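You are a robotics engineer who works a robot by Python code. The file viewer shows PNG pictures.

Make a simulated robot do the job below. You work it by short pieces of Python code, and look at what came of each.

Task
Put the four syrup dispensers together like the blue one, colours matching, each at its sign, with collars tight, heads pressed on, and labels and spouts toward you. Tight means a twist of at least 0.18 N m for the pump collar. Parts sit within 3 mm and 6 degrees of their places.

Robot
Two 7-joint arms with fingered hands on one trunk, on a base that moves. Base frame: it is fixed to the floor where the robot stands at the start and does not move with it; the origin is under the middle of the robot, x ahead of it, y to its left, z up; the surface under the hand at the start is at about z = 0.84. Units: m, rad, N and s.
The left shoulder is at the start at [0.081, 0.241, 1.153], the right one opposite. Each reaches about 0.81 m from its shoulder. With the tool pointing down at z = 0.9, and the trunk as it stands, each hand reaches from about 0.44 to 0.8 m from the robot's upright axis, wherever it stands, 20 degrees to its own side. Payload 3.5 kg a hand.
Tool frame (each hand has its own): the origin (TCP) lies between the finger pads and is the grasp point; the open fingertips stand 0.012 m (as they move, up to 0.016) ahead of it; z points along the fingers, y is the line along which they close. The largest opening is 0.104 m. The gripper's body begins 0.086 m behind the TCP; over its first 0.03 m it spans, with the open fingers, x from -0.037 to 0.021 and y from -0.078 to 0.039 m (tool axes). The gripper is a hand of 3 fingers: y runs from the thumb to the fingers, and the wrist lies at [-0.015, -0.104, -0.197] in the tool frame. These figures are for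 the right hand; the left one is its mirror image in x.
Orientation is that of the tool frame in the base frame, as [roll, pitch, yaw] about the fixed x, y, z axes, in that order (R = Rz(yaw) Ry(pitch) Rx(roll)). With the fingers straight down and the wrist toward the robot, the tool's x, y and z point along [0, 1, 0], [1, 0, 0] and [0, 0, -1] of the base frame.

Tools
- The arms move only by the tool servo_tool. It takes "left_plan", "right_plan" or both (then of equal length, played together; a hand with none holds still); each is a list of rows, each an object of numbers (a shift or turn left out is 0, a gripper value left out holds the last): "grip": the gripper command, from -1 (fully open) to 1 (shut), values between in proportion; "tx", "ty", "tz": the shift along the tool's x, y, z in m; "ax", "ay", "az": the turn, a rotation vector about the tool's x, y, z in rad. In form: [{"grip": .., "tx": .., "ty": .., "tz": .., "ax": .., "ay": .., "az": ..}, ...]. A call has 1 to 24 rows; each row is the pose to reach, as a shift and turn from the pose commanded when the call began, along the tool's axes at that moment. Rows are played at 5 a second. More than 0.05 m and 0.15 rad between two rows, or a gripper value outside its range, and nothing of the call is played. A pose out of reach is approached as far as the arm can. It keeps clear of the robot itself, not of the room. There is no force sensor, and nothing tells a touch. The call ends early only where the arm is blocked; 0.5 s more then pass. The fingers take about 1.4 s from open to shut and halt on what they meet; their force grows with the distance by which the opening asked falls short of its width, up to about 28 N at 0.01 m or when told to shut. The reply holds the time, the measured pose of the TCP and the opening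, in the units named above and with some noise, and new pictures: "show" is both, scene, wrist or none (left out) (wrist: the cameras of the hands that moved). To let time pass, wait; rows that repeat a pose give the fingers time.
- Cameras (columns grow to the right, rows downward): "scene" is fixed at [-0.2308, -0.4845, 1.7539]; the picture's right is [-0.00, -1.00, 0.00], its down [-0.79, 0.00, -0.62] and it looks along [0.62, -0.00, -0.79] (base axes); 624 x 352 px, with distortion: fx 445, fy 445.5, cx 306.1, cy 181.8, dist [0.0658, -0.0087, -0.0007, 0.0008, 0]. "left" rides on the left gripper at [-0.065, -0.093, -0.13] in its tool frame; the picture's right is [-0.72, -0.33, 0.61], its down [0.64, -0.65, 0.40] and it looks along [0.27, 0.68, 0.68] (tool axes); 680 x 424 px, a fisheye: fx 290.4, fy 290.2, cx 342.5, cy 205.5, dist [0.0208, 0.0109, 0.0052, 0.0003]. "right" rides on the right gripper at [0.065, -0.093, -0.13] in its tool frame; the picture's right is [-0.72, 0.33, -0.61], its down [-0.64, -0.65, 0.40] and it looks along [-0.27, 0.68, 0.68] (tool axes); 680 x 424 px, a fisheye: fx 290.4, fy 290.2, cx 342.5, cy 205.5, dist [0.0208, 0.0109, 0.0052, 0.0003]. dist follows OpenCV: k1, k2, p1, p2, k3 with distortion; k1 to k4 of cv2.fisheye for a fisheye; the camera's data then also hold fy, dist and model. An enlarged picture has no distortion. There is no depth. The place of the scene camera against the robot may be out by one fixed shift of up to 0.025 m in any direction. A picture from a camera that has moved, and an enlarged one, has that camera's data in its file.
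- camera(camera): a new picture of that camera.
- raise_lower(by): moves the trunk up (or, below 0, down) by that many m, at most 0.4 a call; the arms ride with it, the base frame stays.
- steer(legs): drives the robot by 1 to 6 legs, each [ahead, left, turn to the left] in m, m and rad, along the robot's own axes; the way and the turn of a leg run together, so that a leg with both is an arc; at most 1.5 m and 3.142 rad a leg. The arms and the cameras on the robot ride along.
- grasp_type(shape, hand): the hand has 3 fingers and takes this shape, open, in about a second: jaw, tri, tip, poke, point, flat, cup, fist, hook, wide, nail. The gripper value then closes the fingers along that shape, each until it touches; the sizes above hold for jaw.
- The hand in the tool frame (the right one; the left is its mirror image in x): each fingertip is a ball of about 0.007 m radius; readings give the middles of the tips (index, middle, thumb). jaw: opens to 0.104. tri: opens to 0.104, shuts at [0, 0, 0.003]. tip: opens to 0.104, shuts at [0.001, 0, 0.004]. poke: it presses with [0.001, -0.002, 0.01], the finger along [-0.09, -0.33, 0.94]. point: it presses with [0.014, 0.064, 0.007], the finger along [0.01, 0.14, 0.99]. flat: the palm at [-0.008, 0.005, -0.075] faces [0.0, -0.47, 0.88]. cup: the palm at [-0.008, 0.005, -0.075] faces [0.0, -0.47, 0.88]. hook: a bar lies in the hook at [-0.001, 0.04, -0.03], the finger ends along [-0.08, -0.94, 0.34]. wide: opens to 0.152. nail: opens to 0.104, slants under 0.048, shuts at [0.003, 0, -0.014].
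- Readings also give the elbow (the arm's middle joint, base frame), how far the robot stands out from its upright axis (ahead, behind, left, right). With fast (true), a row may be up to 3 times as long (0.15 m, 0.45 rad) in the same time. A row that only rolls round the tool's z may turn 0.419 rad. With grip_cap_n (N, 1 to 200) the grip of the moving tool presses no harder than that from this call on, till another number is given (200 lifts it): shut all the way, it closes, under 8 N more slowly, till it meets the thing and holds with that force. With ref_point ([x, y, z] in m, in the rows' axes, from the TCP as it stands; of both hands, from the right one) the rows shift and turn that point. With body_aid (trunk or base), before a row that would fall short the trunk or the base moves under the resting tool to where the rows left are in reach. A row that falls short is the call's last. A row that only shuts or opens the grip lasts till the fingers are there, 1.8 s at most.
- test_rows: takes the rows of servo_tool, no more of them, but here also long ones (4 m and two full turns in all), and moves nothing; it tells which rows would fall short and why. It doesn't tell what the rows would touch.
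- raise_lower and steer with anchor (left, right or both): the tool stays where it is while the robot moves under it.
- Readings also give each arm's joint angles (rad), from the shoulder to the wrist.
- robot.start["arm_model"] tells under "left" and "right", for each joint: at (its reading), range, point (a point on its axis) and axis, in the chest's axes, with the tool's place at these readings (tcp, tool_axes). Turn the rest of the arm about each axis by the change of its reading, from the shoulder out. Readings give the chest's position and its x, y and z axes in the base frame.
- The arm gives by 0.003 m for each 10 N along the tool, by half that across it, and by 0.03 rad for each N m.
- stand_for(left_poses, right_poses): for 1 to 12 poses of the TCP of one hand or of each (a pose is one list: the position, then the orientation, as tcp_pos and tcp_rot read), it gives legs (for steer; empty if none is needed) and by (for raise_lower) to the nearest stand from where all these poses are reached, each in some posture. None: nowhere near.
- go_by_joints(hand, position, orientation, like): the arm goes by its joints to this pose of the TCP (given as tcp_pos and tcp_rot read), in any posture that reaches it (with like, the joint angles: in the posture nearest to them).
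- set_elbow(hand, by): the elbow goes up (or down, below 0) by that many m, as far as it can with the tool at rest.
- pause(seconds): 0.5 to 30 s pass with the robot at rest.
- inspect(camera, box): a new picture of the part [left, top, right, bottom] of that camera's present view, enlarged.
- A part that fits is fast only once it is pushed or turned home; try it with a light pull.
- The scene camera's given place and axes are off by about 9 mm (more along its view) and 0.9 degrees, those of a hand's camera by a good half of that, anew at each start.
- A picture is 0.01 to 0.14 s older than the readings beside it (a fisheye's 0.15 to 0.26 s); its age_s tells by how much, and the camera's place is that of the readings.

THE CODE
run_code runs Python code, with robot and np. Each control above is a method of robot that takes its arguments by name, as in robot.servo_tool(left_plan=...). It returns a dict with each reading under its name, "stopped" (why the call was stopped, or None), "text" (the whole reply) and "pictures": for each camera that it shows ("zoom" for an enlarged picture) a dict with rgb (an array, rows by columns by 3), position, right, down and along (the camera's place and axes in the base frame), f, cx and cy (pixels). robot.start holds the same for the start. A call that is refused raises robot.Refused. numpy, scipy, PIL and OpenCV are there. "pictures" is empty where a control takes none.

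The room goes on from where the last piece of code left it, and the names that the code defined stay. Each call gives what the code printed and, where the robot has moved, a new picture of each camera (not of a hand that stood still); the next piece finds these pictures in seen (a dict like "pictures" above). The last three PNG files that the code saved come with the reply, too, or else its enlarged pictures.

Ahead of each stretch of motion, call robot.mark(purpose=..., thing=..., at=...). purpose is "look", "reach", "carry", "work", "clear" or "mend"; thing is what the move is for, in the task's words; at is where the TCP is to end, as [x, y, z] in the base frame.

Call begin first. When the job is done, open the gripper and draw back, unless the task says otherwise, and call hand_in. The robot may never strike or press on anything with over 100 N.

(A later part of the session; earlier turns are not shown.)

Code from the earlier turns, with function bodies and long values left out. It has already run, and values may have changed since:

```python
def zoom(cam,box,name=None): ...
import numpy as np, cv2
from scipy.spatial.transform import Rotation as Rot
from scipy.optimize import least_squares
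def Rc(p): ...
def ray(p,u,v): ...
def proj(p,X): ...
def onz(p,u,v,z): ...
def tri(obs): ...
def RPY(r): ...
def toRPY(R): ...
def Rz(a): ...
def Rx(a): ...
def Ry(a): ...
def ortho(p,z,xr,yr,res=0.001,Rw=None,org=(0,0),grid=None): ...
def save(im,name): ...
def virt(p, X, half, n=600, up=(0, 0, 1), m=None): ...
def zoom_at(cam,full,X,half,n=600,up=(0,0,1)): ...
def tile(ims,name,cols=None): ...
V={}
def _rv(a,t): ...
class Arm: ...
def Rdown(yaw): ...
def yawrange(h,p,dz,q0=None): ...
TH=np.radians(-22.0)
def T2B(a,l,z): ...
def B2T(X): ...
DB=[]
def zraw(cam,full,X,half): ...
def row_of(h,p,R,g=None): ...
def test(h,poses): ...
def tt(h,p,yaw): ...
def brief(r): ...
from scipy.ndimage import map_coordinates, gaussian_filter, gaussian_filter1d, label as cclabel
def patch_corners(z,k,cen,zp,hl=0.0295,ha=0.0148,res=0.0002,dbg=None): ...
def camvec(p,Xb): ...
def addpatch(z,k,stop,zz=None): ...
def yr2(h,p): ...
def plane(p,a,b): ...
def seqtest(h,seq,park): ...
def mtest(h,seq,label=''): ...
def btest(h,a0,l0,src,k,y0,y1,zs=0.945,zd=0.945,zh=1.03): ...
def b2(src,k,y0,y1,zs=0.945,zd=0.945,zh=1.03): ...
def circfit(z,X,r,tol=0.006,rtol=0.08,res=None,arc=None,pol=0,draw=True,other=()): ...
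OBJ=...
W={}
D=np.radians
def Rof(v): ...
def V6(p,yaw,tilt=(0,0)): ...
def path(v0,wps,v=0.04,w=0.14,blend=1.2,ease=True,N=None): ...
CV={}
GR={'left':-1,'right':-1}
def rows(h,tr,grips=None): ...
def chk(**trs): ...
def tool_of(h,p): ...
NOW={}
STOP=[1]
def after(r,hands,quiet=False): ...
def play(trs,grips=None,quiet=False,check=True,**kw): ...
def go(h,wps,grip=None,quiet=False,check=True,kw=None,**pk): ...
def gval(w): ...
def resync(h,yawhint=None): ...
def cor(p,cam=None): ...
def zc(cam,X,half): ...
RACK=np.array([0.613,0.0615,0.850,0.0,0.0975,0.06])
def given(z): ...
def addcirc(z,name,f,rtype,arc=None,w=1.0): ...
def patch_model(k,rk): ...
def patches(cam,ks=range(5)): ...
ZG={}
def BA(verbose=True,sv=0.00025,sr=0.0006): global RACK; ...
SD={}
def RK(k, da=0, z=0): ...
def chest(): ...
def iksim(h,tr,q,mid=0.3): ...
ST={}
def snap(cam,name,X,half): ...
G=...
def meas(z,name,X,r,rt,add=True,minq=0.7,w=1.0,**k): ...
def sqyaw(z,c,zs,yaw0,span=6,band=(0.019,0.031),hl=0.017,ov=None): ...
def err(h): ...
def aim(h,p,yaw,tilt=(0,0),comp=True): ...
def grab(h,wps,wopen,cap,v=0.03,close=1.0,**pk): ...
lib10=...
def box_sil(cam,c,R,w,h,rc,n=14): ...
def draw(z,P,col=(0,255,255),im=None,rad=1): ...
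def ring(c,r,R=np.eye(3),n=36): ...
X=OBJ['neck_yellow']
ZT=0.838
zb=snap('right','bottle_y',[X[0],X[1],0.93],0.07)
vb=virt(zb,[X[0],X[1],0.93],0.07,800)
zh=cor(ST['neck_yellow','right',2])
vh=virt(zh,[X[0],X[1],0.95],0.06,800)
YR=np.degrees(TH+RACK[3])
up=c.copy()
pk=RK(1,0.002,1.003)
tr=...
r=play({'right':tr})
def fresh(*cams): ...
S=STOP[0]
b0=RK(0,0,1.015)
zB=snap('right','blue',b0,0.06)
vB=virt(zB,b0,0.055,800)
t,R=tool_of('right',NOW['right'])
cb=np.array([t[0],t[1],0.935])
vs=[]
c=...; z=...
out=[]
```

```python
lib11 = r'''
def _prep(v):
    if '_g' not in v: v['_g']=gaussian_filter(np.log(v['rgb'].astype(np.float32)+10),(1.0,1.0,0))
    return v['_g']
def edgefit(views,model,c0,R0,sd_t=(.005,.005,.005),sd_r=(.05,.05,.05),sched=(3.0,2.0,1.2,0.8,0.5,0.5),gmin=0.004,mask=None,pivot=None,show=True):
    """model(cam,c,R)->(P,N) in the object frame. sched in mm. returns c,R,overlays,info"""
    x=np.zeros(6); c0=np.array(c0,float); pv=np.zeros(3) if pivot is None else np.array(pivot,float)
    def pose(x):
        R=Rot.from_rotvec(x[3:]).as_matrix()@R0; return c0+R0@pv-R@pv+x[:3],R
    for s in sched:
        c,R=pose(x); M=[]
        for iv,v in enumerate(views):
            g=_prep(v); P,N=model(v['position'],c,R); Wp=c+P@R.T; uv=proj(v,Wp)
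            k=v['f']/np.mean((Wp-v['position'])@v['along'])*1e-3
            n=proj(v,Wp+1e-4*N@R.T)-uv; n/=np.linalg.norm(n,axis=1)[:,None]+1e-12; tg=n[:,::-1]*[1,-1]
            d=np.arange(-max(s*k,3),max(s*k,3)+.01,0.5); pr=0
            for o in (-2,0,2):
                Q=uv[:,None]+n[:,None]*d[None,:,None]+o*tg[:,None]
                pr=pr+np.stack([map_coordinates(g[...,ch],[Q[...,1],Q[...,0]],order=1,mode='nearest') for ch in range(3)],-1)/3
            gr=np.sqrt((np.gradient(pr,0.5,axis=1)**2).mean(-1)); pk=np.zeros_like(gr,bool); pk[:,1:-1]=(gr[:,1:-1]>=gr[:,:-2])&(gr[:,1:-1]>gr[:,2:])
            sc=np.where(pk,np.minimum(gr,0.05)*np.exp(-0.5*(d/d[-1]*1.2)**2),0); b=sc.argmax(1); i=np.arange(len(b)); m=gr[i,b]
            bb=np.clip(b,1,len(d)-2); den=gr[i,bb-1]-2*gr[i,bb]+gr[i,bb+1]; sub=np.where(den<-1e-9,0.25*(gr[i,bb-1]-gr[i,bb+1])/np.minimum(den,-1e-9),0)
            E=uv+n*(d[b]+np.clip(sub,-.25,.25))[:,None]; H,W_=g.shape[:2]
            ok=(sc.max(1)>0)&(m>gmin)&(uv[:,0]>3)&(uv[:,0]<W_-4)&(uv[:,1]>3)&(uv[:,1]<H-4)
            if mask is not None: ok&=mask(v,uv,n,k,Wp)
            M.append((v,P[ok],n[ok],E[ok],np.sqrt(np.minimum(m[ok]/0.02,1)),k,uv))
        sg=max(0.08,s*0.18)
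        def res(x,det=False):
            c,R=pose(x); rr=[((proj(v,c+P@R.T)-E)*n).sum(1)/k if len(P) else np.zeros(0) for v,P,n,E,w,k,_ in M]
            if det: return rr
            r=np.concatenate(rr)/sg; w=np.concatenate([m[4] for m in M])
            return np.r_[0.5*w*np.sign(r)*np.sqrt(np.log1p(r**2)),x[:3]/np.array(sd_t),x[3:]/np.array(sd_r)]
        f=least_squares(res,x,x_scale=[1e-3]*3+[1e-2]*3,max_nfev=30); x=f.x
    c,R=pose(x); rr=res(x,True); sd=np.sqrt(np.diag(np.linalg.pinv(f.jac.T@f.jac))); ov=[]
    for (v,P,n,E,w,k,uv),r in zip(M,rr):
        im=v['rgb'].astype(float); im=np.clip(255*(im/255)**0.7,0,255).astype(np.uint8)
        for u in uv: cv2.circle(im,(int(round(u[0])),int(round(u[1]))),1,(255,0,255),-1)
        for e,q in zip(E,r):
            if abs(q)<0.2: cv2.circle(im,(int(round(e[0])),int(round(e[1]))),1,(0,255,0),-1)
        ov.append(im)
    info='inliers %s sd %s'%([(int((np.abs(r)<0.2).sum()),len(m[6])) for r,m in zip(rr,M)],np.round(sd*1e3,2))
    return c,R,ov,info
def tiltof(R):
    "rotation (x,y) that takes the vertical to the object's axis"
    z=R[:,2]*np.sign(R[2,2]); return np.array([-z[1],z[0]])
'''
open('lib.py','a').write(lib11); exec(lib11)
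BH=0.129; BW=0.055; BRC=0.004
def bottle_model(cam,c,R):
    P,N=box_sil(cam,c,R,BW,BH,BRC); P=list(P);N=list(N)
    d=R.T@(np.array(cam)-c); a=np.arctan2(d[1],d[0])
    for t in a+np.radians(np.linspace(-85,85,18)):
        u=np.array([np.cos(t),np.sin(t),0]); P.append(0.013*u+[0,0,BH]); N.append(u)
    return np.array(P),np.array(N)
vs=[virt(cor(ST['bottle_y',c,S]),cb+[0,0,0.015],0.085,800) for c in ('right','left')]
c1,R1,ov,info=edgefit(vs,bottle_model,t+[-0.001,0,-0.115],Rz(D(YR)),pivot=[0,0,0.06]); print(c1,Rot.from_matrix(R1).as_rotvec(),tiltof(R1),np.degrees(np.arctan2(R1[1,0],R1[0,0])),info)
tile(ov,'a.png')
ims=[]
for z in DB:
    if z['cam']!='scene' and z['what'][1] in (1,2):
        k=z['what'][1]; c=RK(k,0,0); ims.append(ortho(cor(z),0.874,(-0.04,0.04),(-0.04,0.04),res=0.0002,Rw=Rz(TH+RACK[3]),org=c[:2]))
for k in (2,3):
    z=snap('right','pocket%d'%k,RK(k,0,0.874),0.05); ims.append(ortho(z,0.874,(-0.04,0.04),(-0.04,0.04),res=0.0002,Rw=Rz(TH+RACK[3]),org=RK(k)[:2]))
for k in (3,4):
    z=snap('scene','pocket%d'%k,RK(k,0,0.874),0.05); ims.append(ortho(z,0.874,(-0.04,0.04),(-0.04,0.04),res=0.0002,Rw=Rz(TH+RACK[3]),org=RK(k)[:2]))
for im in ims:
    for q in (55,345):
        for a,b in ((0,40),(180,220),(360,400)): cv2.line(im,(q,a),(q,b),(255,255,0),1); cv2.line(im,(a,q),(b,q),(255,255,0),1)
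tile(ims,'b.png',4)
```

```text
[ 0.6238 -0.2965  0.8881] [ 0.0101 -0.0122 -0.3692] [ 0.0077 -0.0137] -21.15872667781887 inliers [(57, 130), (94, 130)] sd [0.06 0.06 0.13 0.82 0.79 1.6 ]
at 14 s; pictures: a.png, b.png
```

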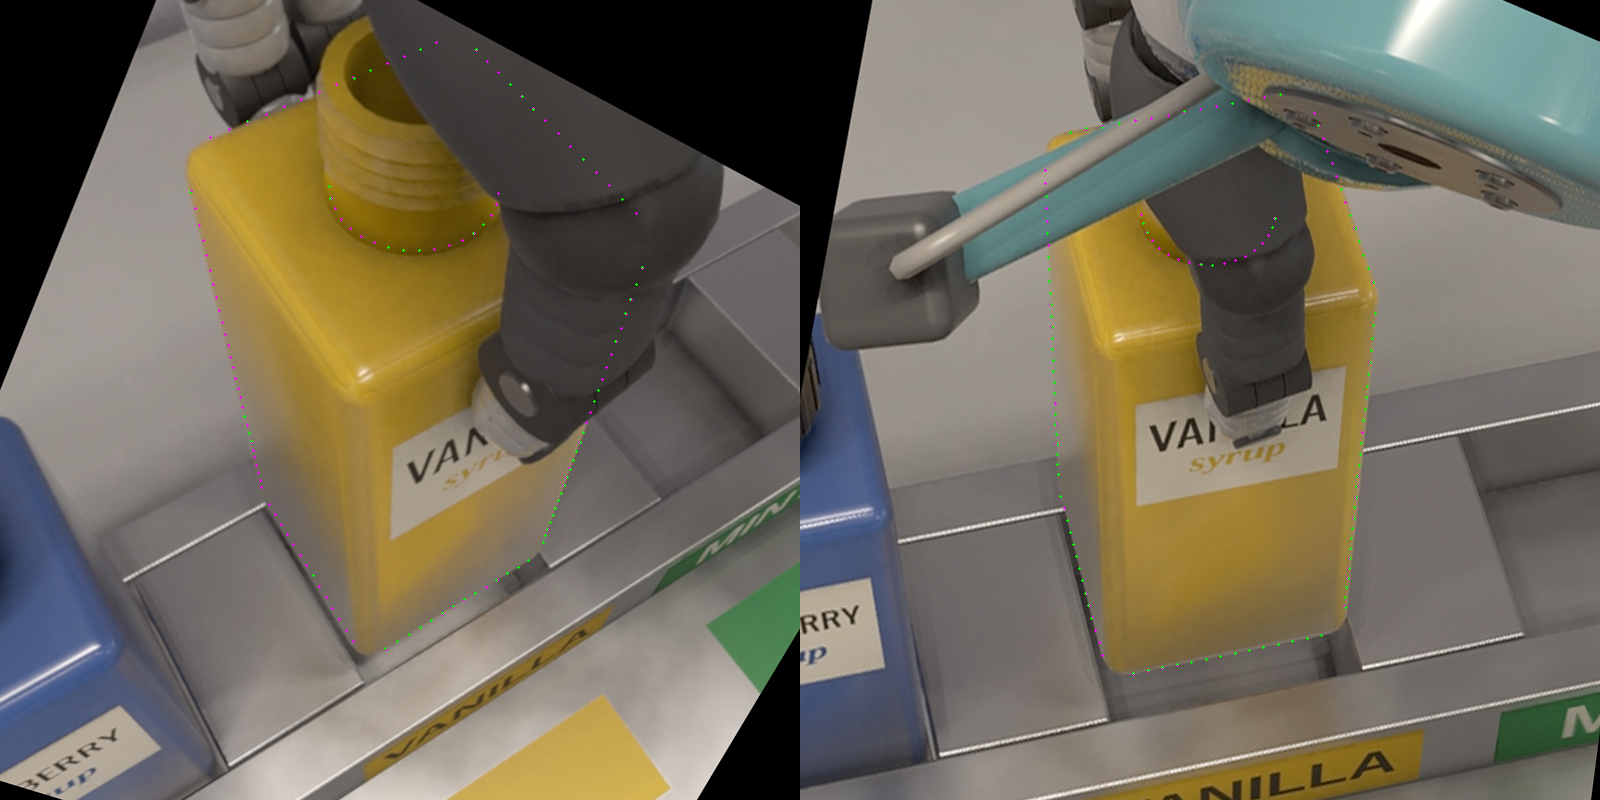

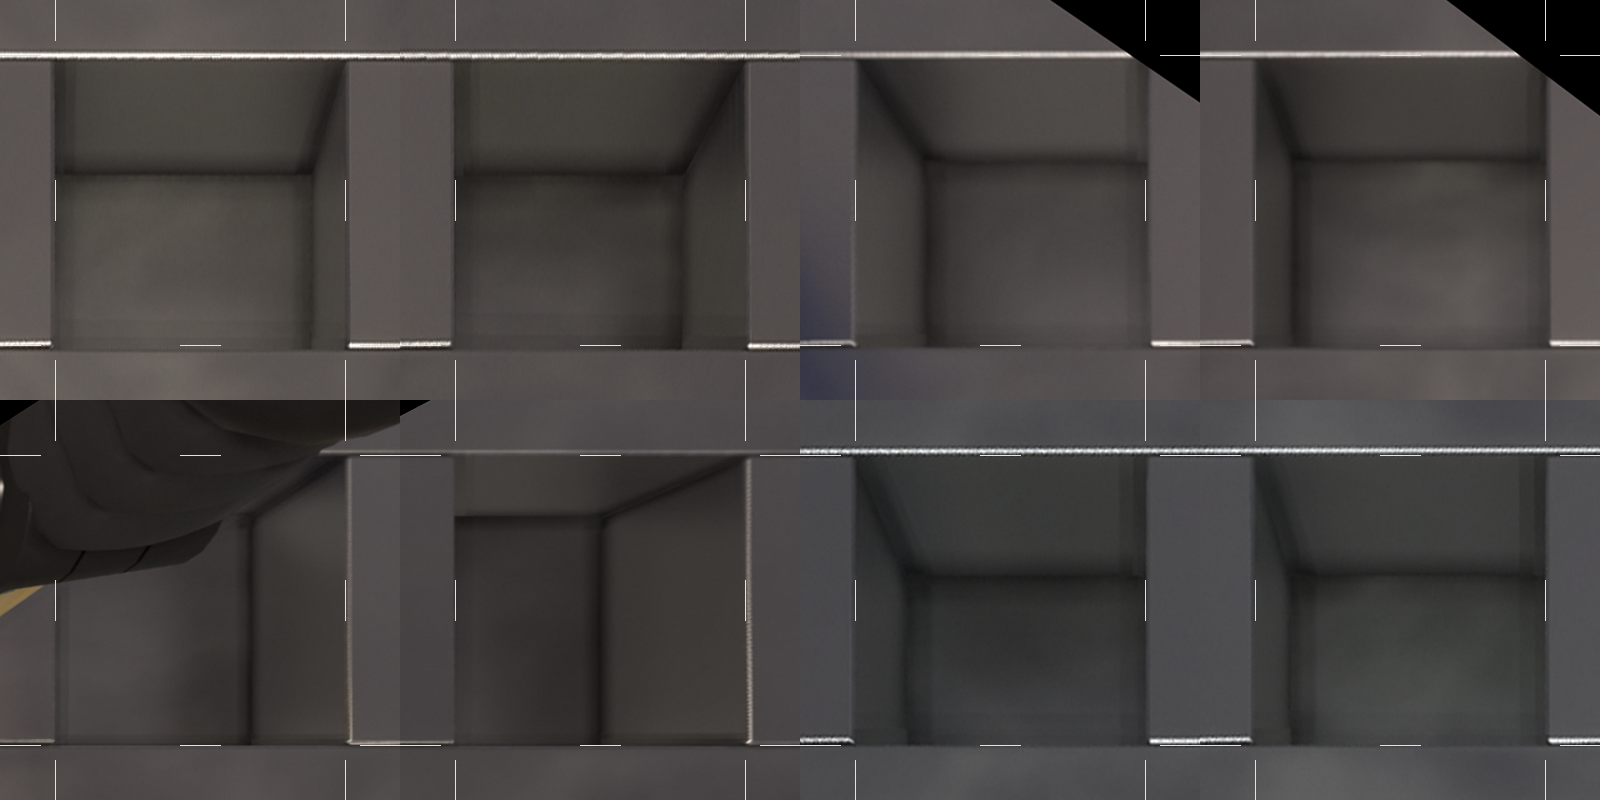

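```python
lib12 = r'''
def state_of(p,R,yaw0):
    y=np.arctan2(R[1,1],R[0,1]); y+=2*np.pi*np.round((yaw0-y)/2/np.pi)
    for _ in range(3):
        tl=Rot.from_matrix(R@Rdown(y).T).as_rotvec(); y+=tl[2]
    tl=Rot.from_matrix(R@Rdown(y).T).as_rotvec(); return np.array([*p,y,tl[0],tl[1]])
def moved(h,c1,R1,c2,R2,v=None):
    "command that takes the held thing from its measured pose to the wanted one"
    v=CV[h] if v is None else v; dR=R2@R1.T; e,_=err(h)
    return state_of(c2+dR@(v[:3]+e-c1)-e,dR@Rof(v),v[3]+Rot.from_matrix(dR).as_rotvec()[2])
def dz(v,d): w=np.array(v,float); w[2]+=d; return w
def atz(v,z): w=np.array(v,float); w[2]=z; return w
'''
open('lib.py','a').write(lib12); exec(lib12)
YR=np.degrees(TH+RACK[3]); ZF=RACK[2]+0.0005
t2=moved('right',c1,R1,RK(1,0,ZF-0.0005),Rz(D(YR))); print(RK(1),YR,t2-CV['right'],t2)
r=go('right',[dz(t2,0.036),t2],v=0.012,blend=0.5)
```

```text
[ 0.624  -0.2979  0.    ] -21.64202162646219 [ 0.0018 -0.0005 -0.0434 -0.0085 -0.0075  0.0138] [ 0.6268 -0.2977  0.9596 -0.3823 -0.0075  0.0138]
right tcp [ 0.627  -0.2979  0.96  ] -cmd mm [ 0.2 -0.2  0.3] rot mrad [-2.7 -0.3  6.7] yaw -21.9 open 0.0486 q [1.094, 0.6, -1.124, 1.227, 0.576, -1.176, 1.03] t 15.7
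at 16 s; pictures: scene, right
```

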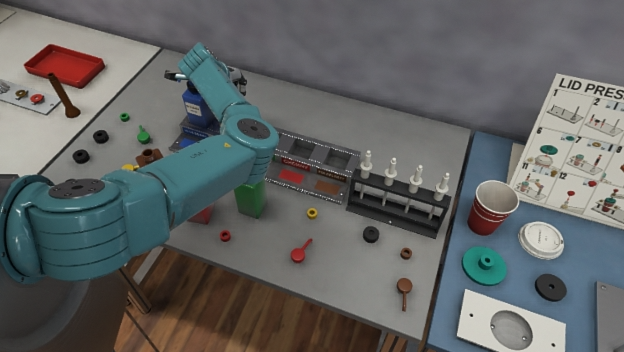

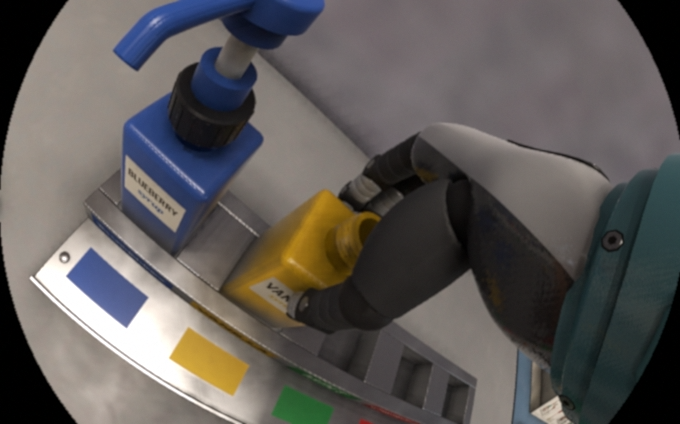

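```python
S=STOP[0]; fresh('left')
patches('right')
def fitbottle(name,c0,yaw,cams=('right','left'),zc_=0.10,**k):
    vs=[]; cb=np.array(c0)+[0,0,zc_]
    for c in cams:
        z=snap(c,name,cb,0.08)
        if z is not None: vs.append(virt(z,cb,0.075,700))
    c1,R1,ov,info=edgefit(vs,bottle_model,c0,Rz(D(yaw)),pivot=[0,0,0.1],**k)
    print(name,'foot',c1,'shoulder',c1+R1[:,2]*BH,'tilt',np.round(tiltof(R1)*1e3,1),'yaw %.2f'%np.degrees(np.arctan2(R1[1,0],R1[0,0])),info); return c1,R1,ov
cy,Ry_,o1=fitbottle('bottle_y',RK(1,0,ZF),YR); cbl,Rbl,o2=fitbottle('bottle_b',RK(0,0,ZF),YR); print(RK(0),RK(1))
tile(o1+o2,'a.png',2)
b0=RK(0,0,1.015); zB2=snap('right','blue',b0,0.05); vB2=virt(zB2,b0,0.05,800); save(vB2['rgb'],'b.png')
```

```text
right patches (a,l error mm) [(0, [-1.2, -0.3]), (1, [-1.2, -0.3]), (2, [-1.1, -0.0])]
bottle_y foot [ 0.6267 -0.2989  0.8472] shoulder [ 0.6231 -0.2965  0.9762] tilt [-18.8 -28.3] yaw -21.34 inliers [(64, 130), (57, 130)] sd [0.09 0.09 0.19 0.86 0.95 1.89]
bottle_b foot [ 0.6629 -0.2082  0.8476] shoulder [ 0.6587 -0.2065  0.9765] tilt [-12.7 -32.3] yaw -21.16 inliers [(56, 130), (63, 130)] sd [0.1  0.04 0.17 0.78 1.   1.82]
[ 0.6602 -0.2066  0.    ] [ 0.624  -0.2979  0.    ]
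at 16 s; pictures: a.png, b.png
```

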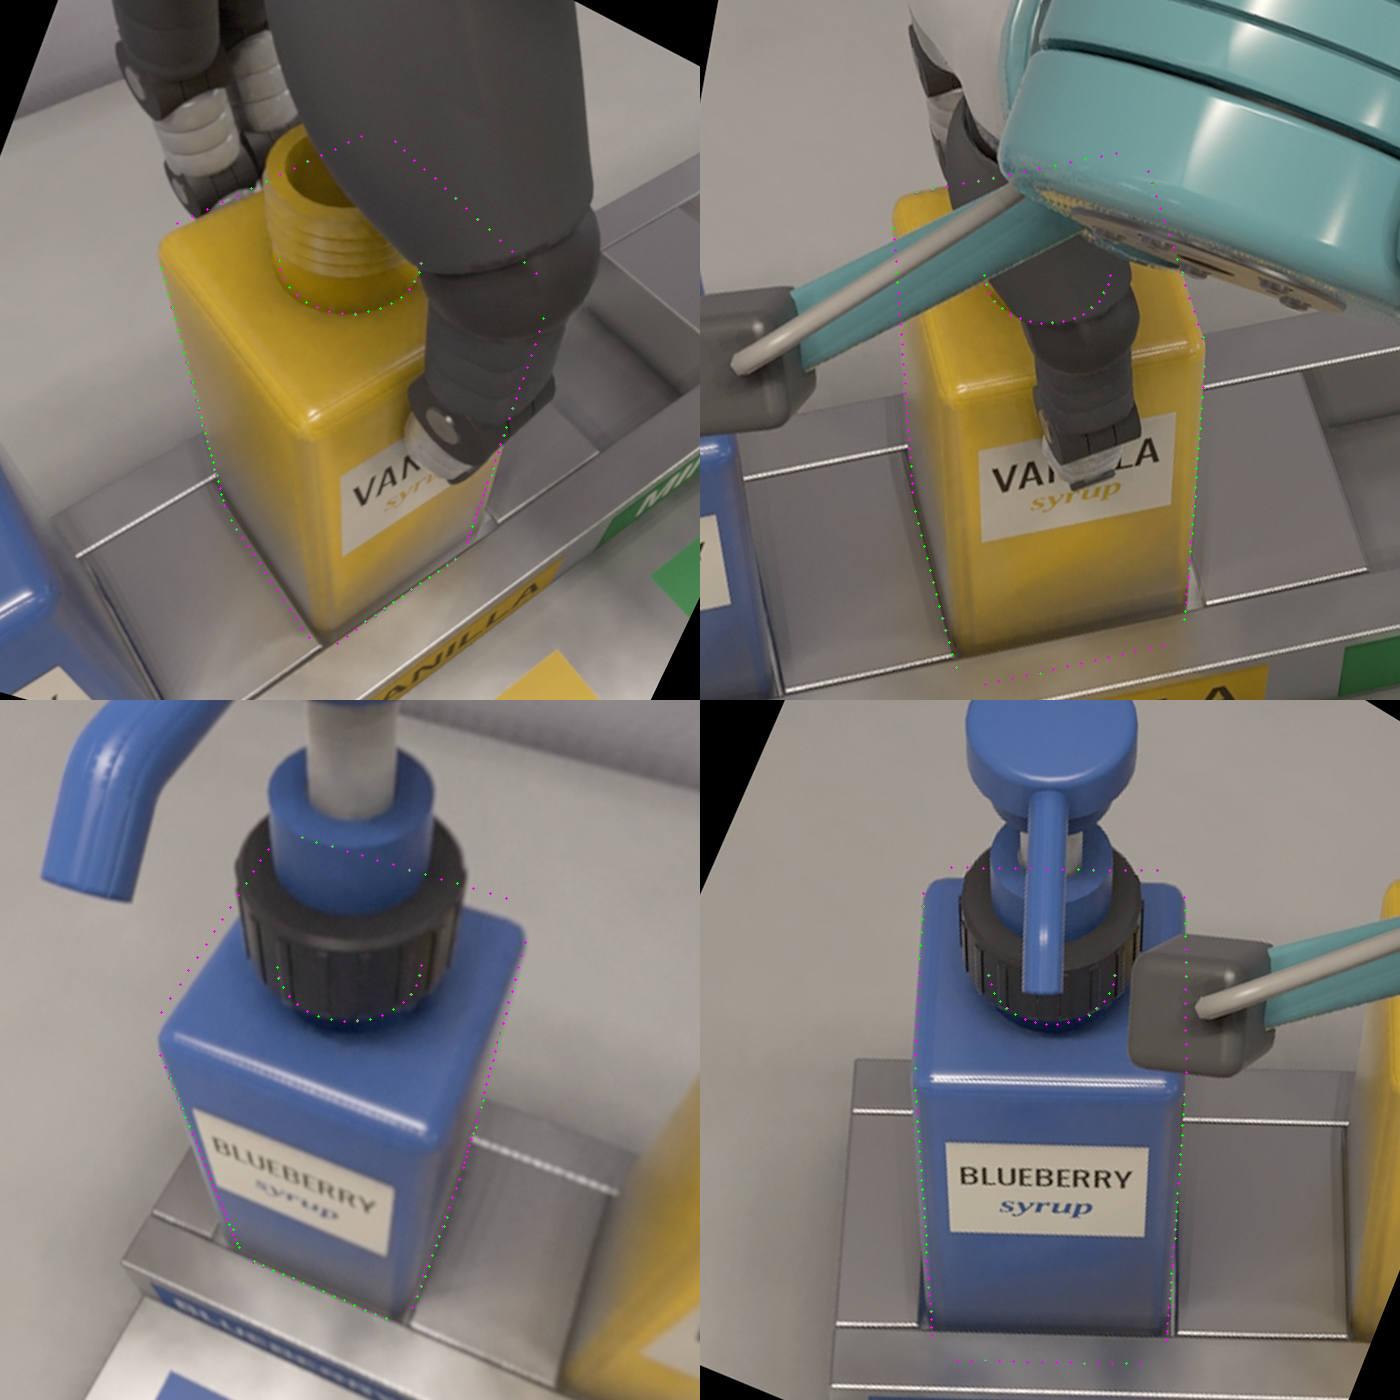

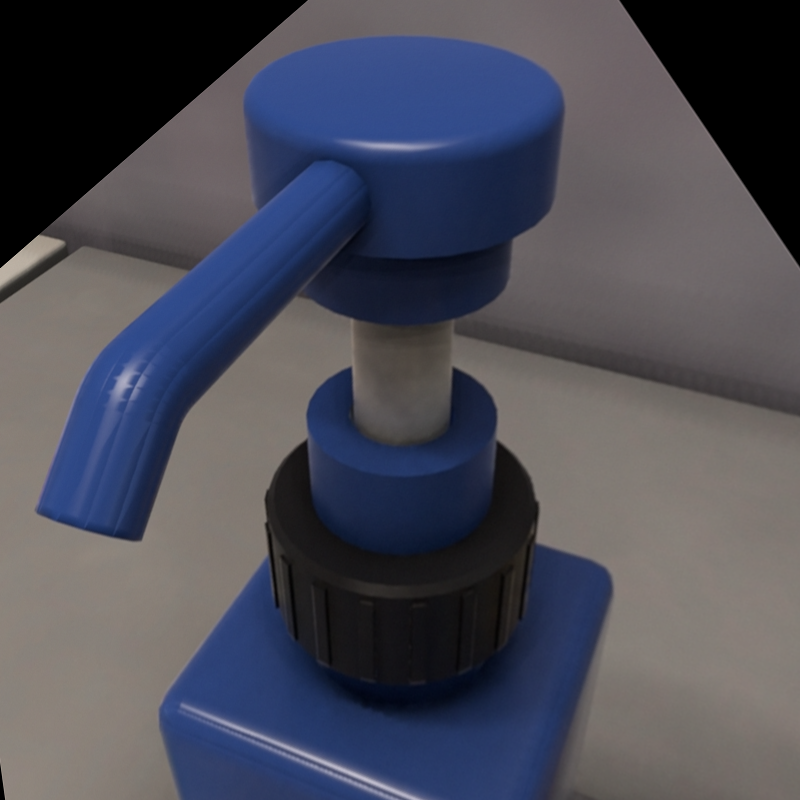

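```python
RR=lambda: Rz(TH+RACK[3])
def vertortho(z,c,normal_yaw,w=0.04,z0=0.87,z1=1.0,res=0.0002):
    "picture of the vertical plane through c that faces the robot; right = viewer's right"
    l=np.array([np.sin(D(normal_yaw)),-np.cos(D(normal_yaw)),0]); us=np.arange(-w,w,res); zs=np.arange(z1,z0,-res)
    U,Zz=np.meshgrid(us,zs); P=np.array([c[0],c[1],0])+U.ravel()[:,None]*l+Zz.ravel()[:,None]*[0,0,1]
    uv=proj(z,P).astype(np.float32).reshape(U.shape+(2,)); im=cv2.remap(np.ascontiguousarray(z['rgb']),uv[...,0],uv[...,1],cv2.INTER_CUBIC)
    for zz in np.arange(np.ceil(z0*100)/100,z1,0.01):
        i=int(round((z1-zz)/res)); cv2.line(im,(0,i),(25,i),(255,255,0),1); cv2.line(im,(im.shape[1]-25,i),(im.shape[1],i),(255,255,0),1); cv2.putText(im,'%.2f'%zz,(0,i-2),0,0.4,(255,255,255),1)
    return im
tile([vertortho(cor(ST[n,c,S]),RK(k,-0.0275),YR) for n,k in (('bottle_b',0),('bottle_y',1)) for c in ('right','left')],'a.png')
```

```text
at 16 s; pictures: a.png
```

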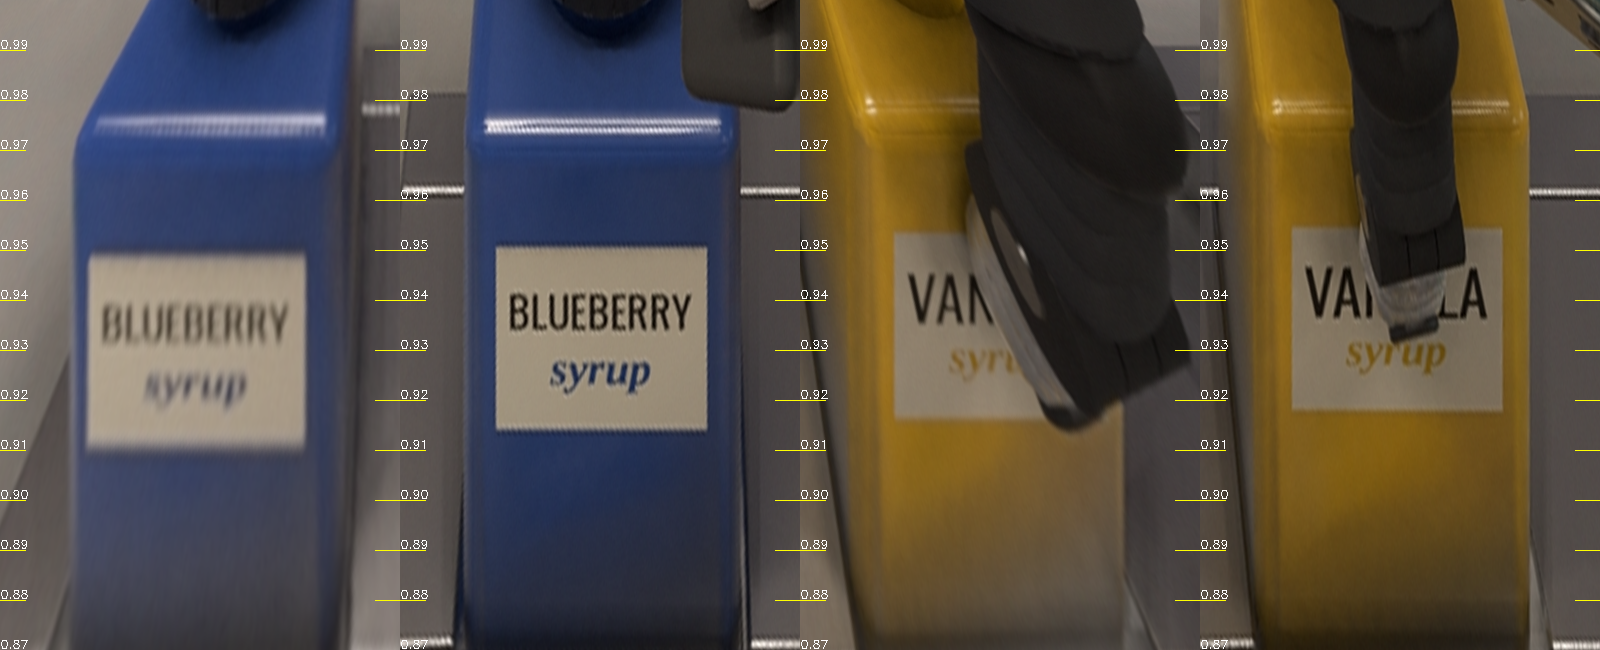

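```python
r=go('right',[dz(CV['right'],-0.0045)],v=0.005); S=STOP[0]; fresh('left')
for c in ('right','left'): snap(c,'bottle_y',RK(1,0,0.945),0.08)
tile([vertortho(cor(ST['bottle_b','left',S-1]),RK(0,-0.0275),YR)]+[vertortho(cor(ST['bottle_y',c,S]),RK(1,-0.0275),YR) for c in ('right','left')],'a.png'); print(r['right_fingertips'])
```

```text
right tcp [ 0.6266 -0.2979  0.9588] -cmd mm [-0.1 -0.2  3.7] rot mrad [-2.6 -4.4  6.5] yaw -21.9 open 0.0486 q [1.089, 0.6, -1.122, 1.227, 0.571, -1.169, 1.033] t 16.5
[[0.0067, 0.03, 0.0048], [-0.0104, 0.0299, 0.0044], [0.0001, -0.0362, 0.0036]]
at 17 s; pictures: scene, a.png
```

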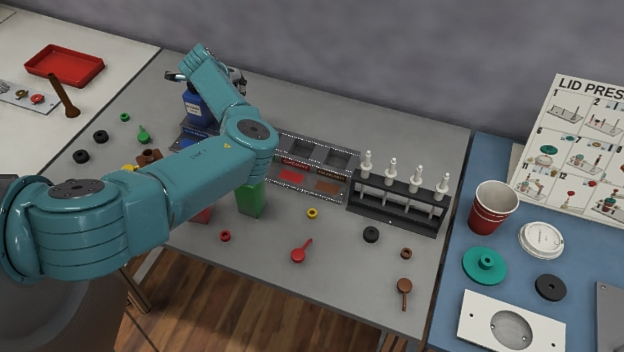

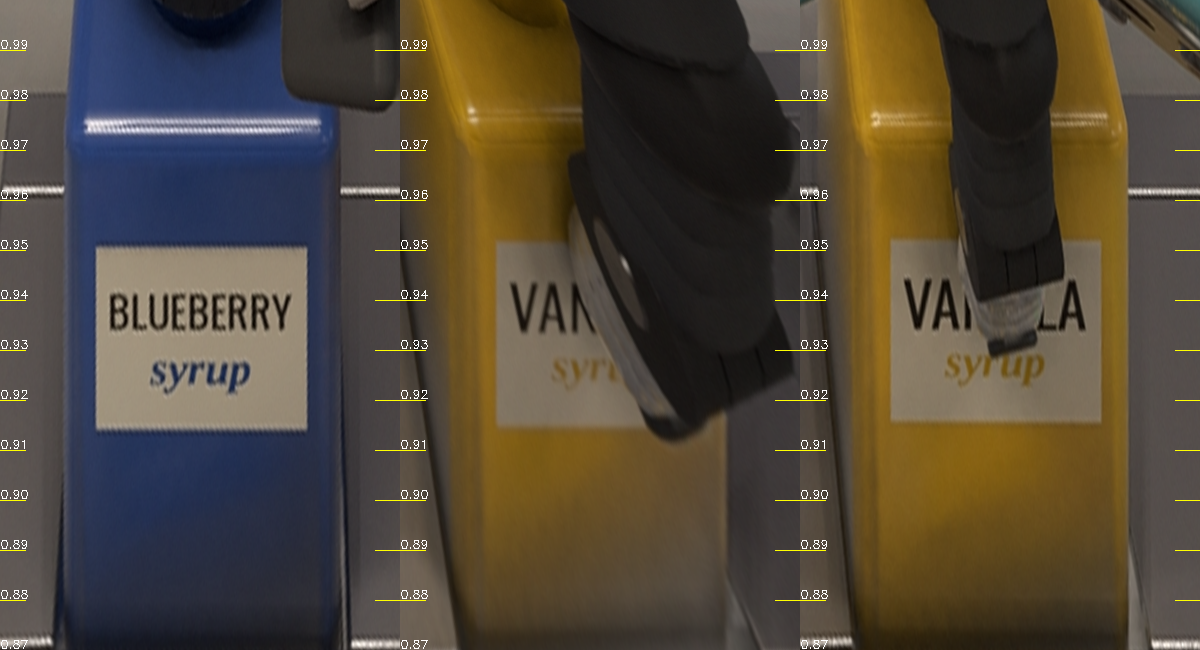

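```python
def leave(h,wopen,lift,wps,gend=None,relax=0.0,mark2=None,**pk):
    "open the fingers, rise by lift, then follow wps"
    c=dz(CV[h],relax); tr=path(c,[dz(c,lift)]+wps,**pk); g0=gval(wopen)
    g=[g0,g0]+list(np.r_[[g0]*3,np.linspace(g0,g0 if gend is None else gend,max(1,len(tr)-3))][:len(tr)])
    return np.vstack([c,c,tr]),g
def release(h,wopen,lift,relax=0.0,v=0.03):
    c=dz(CV[h],relax); g0=gval(wopen); t=dz(c,lift); t[4:]=0
    tr=np.vstack([c,c,path(c,[t],v=v)]) if relax else np.vstack([c,path(c,[t],v=v)])
    return play({h:tr},{h:([GR[h]] if relax else [])+[g0]*(len(tr)-(1 if relax else 0))})
def tooly(yaw): return np.array([np.cos(D(yaw)),np.sin(D(yaw)),0])
def toolx(yaw): return np.array([-np.sin(D(yaw)),np.cos(D(yaw)),0])
robot.mark(purpose='clear',thing='yellow bottle',at=[0.627,-0.298,1.025])
r=release('right',0.085,0.066,relax=0.003)
X=OBJ['neck_green']+0.002*tooly(158)
robot.mark(purpose='reach',thing='green bottle',at=[float(X[0]),float(X[1]),0.953])
tr=path(CV['right'],[V6([0.50,-0.34,1.06],60),V6([X[0],X[1],1.035],158)],w=0.149); print(len(tr))
r=play({'right':tr},{'right':gval(0.09)})
```

```text
right tcp [ 0.6248 -0.298   1.0267] -cmd mm [-2.  -0.3  2.6] rot mrad [-6.1 -0.8  1.7] yaw -21.9 open 0.0878 q [1.164, 0.649, -1.066, 1.349, 0.625, -1.318, 1.005] t 19.1
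23
right tcp [ 0.3856 -0.3596  1.0358] -cmd mm [-0.7  0.3  0.8] rot mrad [4.  1.5 3.2] yaw 158.0 open 0.0916 q [1.37, 0.993, -1.412, 1.44, 1.929, -1.92, -2.251] t 24.1
at 24 s; pictures: scene, right
```

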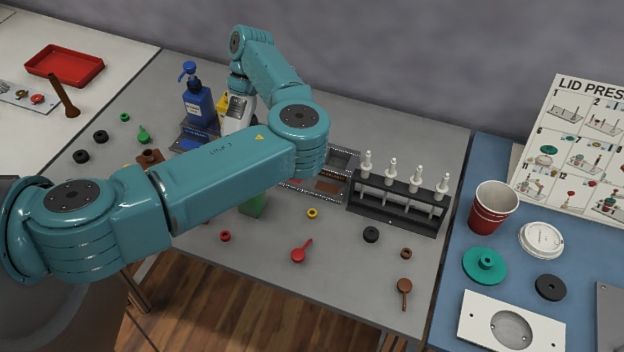

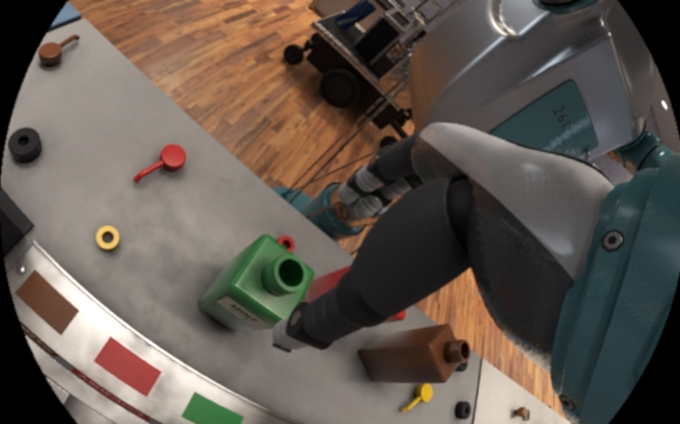

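```python
S=STOP[0]; fresh('left','scene','right'); ims=[]
patches('right',[2,3,4])
def look(cam,name,X,r,rt,half=None,**k):
    z=snap(cam,name,X,half or (r*1.5+0.012))
    if z is None: print(name,cam,'out of view'); return None
    return meas(z,name,X,r,rt,**k)
look('right','neck_green',OBJ['neck_green'],0.010,'neck',pol=1,rtol=0.04,tol=0.004)
cS=cor(NOW['scene'],'scene'); cR=cor(NOW['right'],'right')
Xy=onz(cR,108,237,0.851); Xr=onz(cS,226,234.5,0.851); print(Xy,onz(cS,312.5,211.5,0.851),Xr)
for c in ('right','scene','left'):
    look(c,'sl_yellow',Xy,0.012,'sl_out',rtol=0.04,tol=0.004)
for c in ('scene','left'):
    look(c,'sl_red',Xr,0.012,'sl_out',rtol=0.04,tol=0.004)
for n in ('sl_red','sl_yellow','sl_brown'): ZG[n]='sleeve'
look('right','col4',OBJ['col4'],0.0068,'col_in',rtol=0.06,tol=0.003,minq=0.5)
Xy=RK(1,0,0.9955); look('left','m1',Xy,0.010,'neck',pol=1,rtol=0.04,tol=0.004)
snap('right','hd_red',[0.25,-0.478,0.863],0.065); snap('scene','hd_red',[0.25,-0.478,0.863],0.065)
tile(ims,'a.png',4)
BA(); print({k:(OBJ[k],np.round(SD[k]*1e3,1)) for k in SD}); print(RK(1),RK(2))
```

```text
right patches (a,l error mm) [(2, [-0.5, 0.7]), (3, [-0.4, 0.6])]
neck_green right 8 [ 0.3874 -0.3596  0.9893] r 10.07 q 1.00
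[ 0.3651 -0.5043  0.851 ] [ 0.3686 -0.5064  0.851 ] [ 0.3051 -0.3048  0.851 ]
sl_yellow right 8 [ 0.3655 -0.5047  0.851 ] r 12.03 q 1.00
sl_yellow scene 8 [ 0.3664 -0.5053  0.851 ] r 11.96 q 0.92
sl_yellow left 8 [ 0.369  -0.5057  0.851 ] r 11.31 q 0.23
sl_red scene 8 [ 0.3047 -0.302   0.851 ] r 11.95 q 1.00
sl_red left 8 [ 0.3037 -0.3022  0.851 ] r 12.00 q 0.99
col4 right 8 [ 0.3058 -0.6421  0.8554] r 6.52 q 0.51
m1 left 8 [ 0.6243 -0.2971  0.9955] r 10.06 q 0.98
left [ 1.9 -2.5 -2.9 -5.5  5.1 -0.1] sd [1.6 1.2 1.8 0.9 0.8 1.1]
right [  6.    3.4   3.7 -13.3  -6.1  -5.9] sd [1.6 1.  1.8 0.8 0.7 0.8]
scene [  8.1  -0.7   6.4 -11.5  -2.1  -1.9] sd [0.9 1.9 2.2 1.  0.9 0.9]
rack [0.6135 0.0555 0.8461 0.0097 0.0981 0.06  ] sd [0.3 0.3 2.6] rms mm [0.08 0.11] view corr max [0.3 0.6 0.6 0.7 0.7 1.7] rad {'col_in': 6.67, 'neck': 10.01, 'sl_in': 6.51, 'sl_out': 11.96}
{'neck_brown': (array([ 0.434 , -0.1359,  0.9909]), array([0.3, 0.3, 2.6])), 'neck_green': (array([ 0.3878, -0.3605,  0.9909]), array([0.1, 0.1, 2.6])), 'neck_red': (array([ 0.3692, -0.2355,  0.9909]), array([0.2, 0.2, 2.6])), 'col4': (array([ 0.3077, -0.6419,  0.8582]), array([0.3, 0.2, 2.6])), 'neck_yellow': (array([ 0.2232, -0.6009,  0.9909]), array([0.3, 0.3, 2.6])), 'sl_brown': (array([ 0.2597, -0.717 ,  0.8531]), array([0.3, 0.3, 2.6])), 'm1': (array([ 0.6228, -0.2955,  0.9992]), array([3.4, 2.4, 6. ])), 'sl_red': (array([ 0.3039, -0.3024,  0.8531]), array([0.3, 0.3, 2.6])), 'sl_yellow': (array([ 0.3663, -0.5052,  0.8531]), array([0.2, 0.2, 2.6]))}
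[ 0.6236 -0.2971  0.    ] [ 0.5877 -0.3885  0.    ]
at 24 s; pictures: a.png
```

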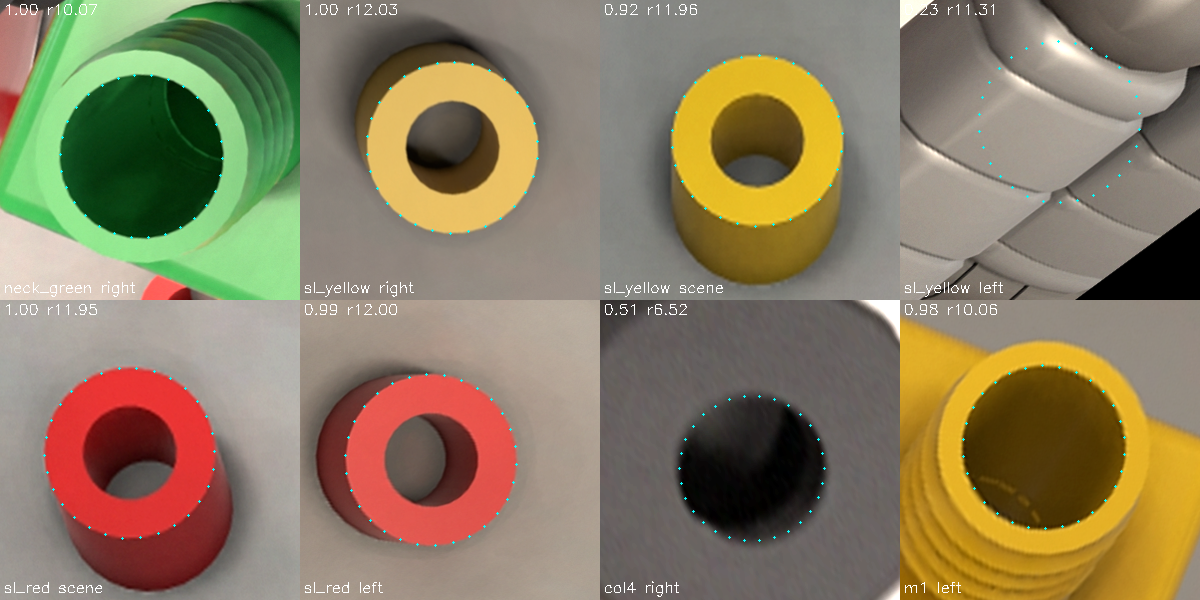

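```python
src=open('lib.py').read()
src=src.replace("[(rk[5]-0.06)/0.0002]","[(rk[5]-0.06)/0.0002,(rk[2]-ZRACK)/0.0001]")
open('lib.py','w').write(src); ZRACK=0.846
i=src.index('def BA('); j=src.index('SD={}',i); exec(src[i:j]); BA(False)
YR=np.degrees(TH+RACK[3]); ZF=0.846; ZT=0.840
ims=[]; z=snap('right','bottle_g',OBJ['neck_green']-[0,0,0.02],0.055); yg=sqyaw(z,OBJ['neck_green'],0.969,-22,span=3)[0]; print(yg,OBJ['neck_green'])
X=OBJ['neck_green']+0.002*tooly(yg+180); t=aim('right',[X[0],X[1],0.954],yg+180); t[4:]=0
r=grab('right',[atz(t,1.01),t],0.08,15); print(r['right_fingertips'])
assert 0.045<r['right_opening']<0.056
pk=RK(2,0.002,1.004)
robot.mark(purpose='carry',thing='green bottle',at=[float(pk[0]),float(pk[1]),0.96])
c=CV['right'].copy()
tr=path(c,[atz(c,0.985),V6([0.47,-0.385,1.025],85),V6([pk[0]-0.01,pk[1],1.02],YR+8),V6(pk,YR)],v=0.04,w=0.149,blend=0.8); print(len(tr))
r=play({'right':tr}); print(r['right_fingertips'])
```

```text
-22.0 [ 0.3878 -0.3605  0.9908]
right tcp [ 0.3857 -0.3601  0.9544] -cmd mm [-1.  -0.1  1.2] rot mrad [3.4 0.2 3.2] yaw 157.8 open 0.051 q [1.22, 0.929, -1.436, 1.321, 1.831, -1.784, -2.367] t 26.8
[[0.0054, 0.0315, 0.0038], [-0.0104, 0.0326, 0.0039], [-0.0007, -0.035, 0.0028]]
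24
right tcp [ 0.5877 -0.3899  1.0045] -cmd mm [-1.8 -0.7  0.5] rot mrad [ 3.4  1.  -2.7] yaw -21.4 open 0.0488 q [1.358, 0.962, -1.496, 1.456, 0.869, -1.031, 1.079] t 32.0
[[0.0065, 0.0304, 0.004], [-0.0114, 0.031, 0.0041], [-0.0007, -0.035, 0.0028]]
at 32 s; pictures: scene, right, 272_zoom.png
```

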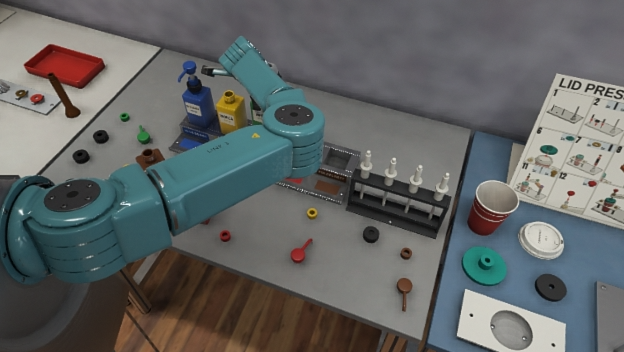

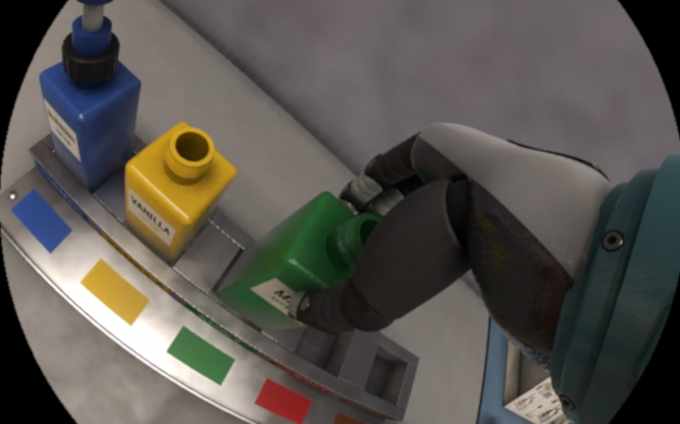

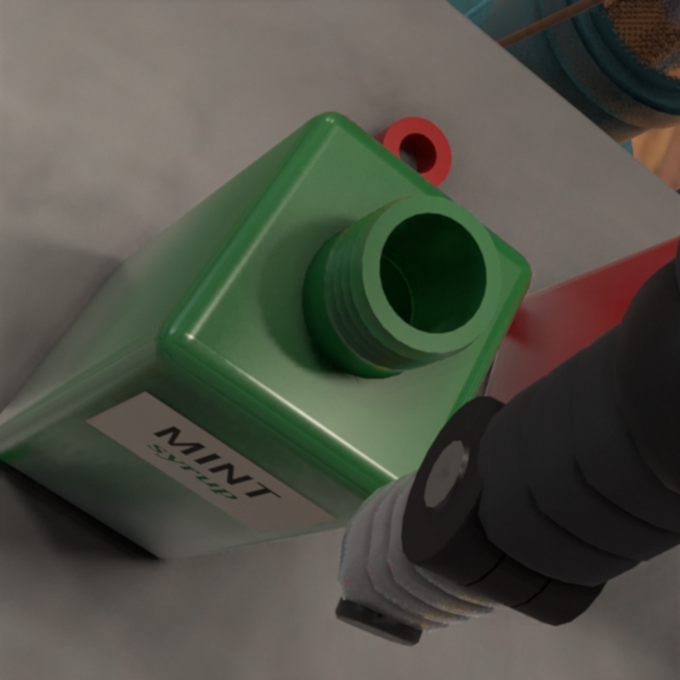

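```python
S=STOP[0]; fresh('left','scene','right'); ims=[]
patches('right'); look('right','m1',OBJ['m1'],0.010,'neck',pol=1,rtol=0.04,tol=0.004); look('scene','m1',OBJ['m1'],0.010,'neck',pol=1,rtol=0.04,tol=0.004); BA(); print(OBJ['m1'],RK(1))
Xg=OBJ['neck_green']; vv=[virt(cor(z),[Xg[0],Xg[1],0.95],0.06,700) for z in (ST['bottle_g','right',8],W['neck_green','left'],W['neck_green','right'])]+[virt(cor(V['grs']['raw']),[Xg[0],Xg[1],0.93],0.07,700)]
best=[]
for BW in (0.054,0.055,0.056):
  for BRC in (0.003,0.004,0.005):
    for BH in (0.128,0.129,0.130):
        c1,R1,ov,info=edgefit(vv,bottle_model,[Xg[0],Xg[1],ZT],Rz(D(-22)),sd_t=(.0003,.0003,.0001),sd_r=(.0005,.0005,.003),sched=(1.0,0.5))
        n=sum(a for a,b in eval(info.split('inliers ')[1].split(' sd')[0])); best.append((n,BW,BRC,BH))
print(sorted(best)[::-1][:6])
_,BW,BRC,BH=max(best)
```

```text
right patches (a,l error mm) [(0, [2.3, -0.2]), (1, [1.3, -0.4]), (2, [0.3, -0.1]), (3, [-0.6, 0.0])]
m1 right 10 [ 0.6224 -0.2981  0.9995] r 9.77 q 1.00
m1 scene 10 [ 0.6208 -0.2979  0.9995] r 10.02 q 0.90
left [ 1.9 -2.4 -3.  -5.   5.   0.3] sd [0.5 0.7 0.5 0.9 0.8 1. ]
right [  6.    3.5   3.6 -12.5  -6.4  -6.5] sd [0.3 0.2 0.3 0.8 0.7 0.8]
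scene [  8.3  -0.3   6.2 -11.2  -2.2  -1.9] sd [0.9 1.1 0.8 1.  0.9 0.9]
rack [0.6138 0.0556 0.846  0.0089 0.0982 0.06  ] sd [0.3 0.2 0.1] rms mm [0.13 0.11] view corr max [0.3 0.7 0.6 2.5 2.4 3.8] rad {'col_in': 6.67, 'neck': 10.02, 'sl_in': 6.52, 'sl_out': 11.97}
[ 0.6246 -0.297   0.9962] [ 0.6238 -0.2972  0.    ]
[(235, 0.055, 0.003, 0.128), (234, 0.055, 0.004, 0.129), (228, 0.055, 0.004, 0.128), (223, 0.055, 0.003, 0.129), (222, 0.054, 0.005, 0.13), (215, 0.054, 0.003, 0.13)]
at 32 s; pictures: 286_zoom.png, 287_zoom.png, 288_zoom.png
```

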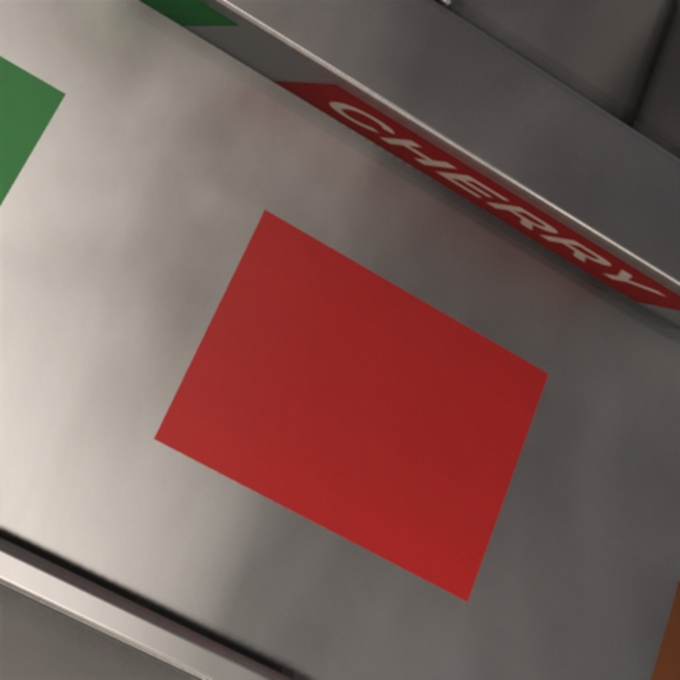

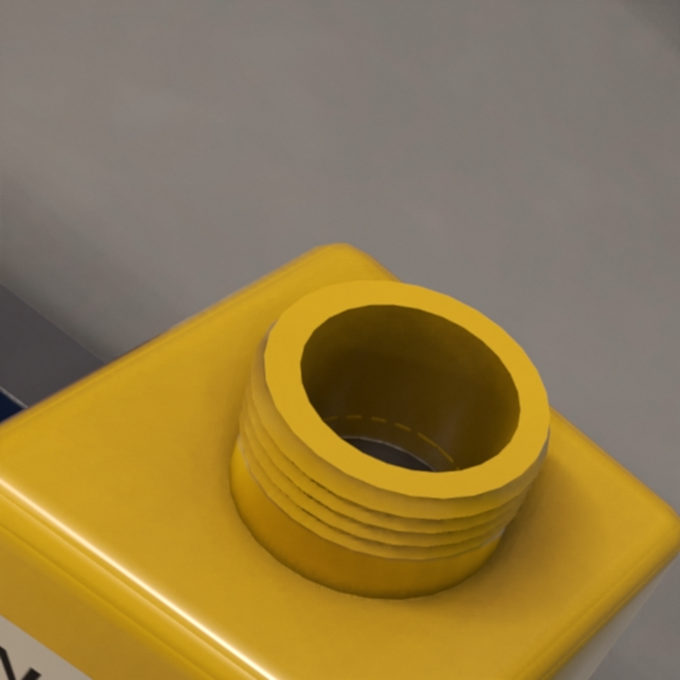

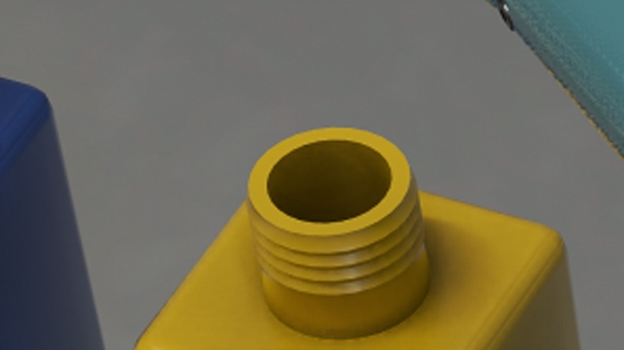

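```python
t,R=tool_of('right',NOW['right'])
c1,R1,ov=fitbottle('bottle_g',t+[0,0,-0.1144]-0.002*tooly(YR),YR,zc_=0.065,sd_t=(.003,.003,.001),sd_r=(.02,.02,.02),sched=(2,1.5,1,0.7,0.5)); tile(ov,'a.png'); print(RK(2))
```

```text
bottle_g foot [ 0.5852 -0.389   0.89  ] shoulder [ 0.5852 -0.391   1.0179] tilt [15.5 -0.4] yaw -21.15 inliers [(74, 130), (65, 130)] sd [0.07 0.09 0.13 1.   0.77 2.12]
[ 0.5878 -0.3885  0.    ]
at 32 s; pictures: a.png
```

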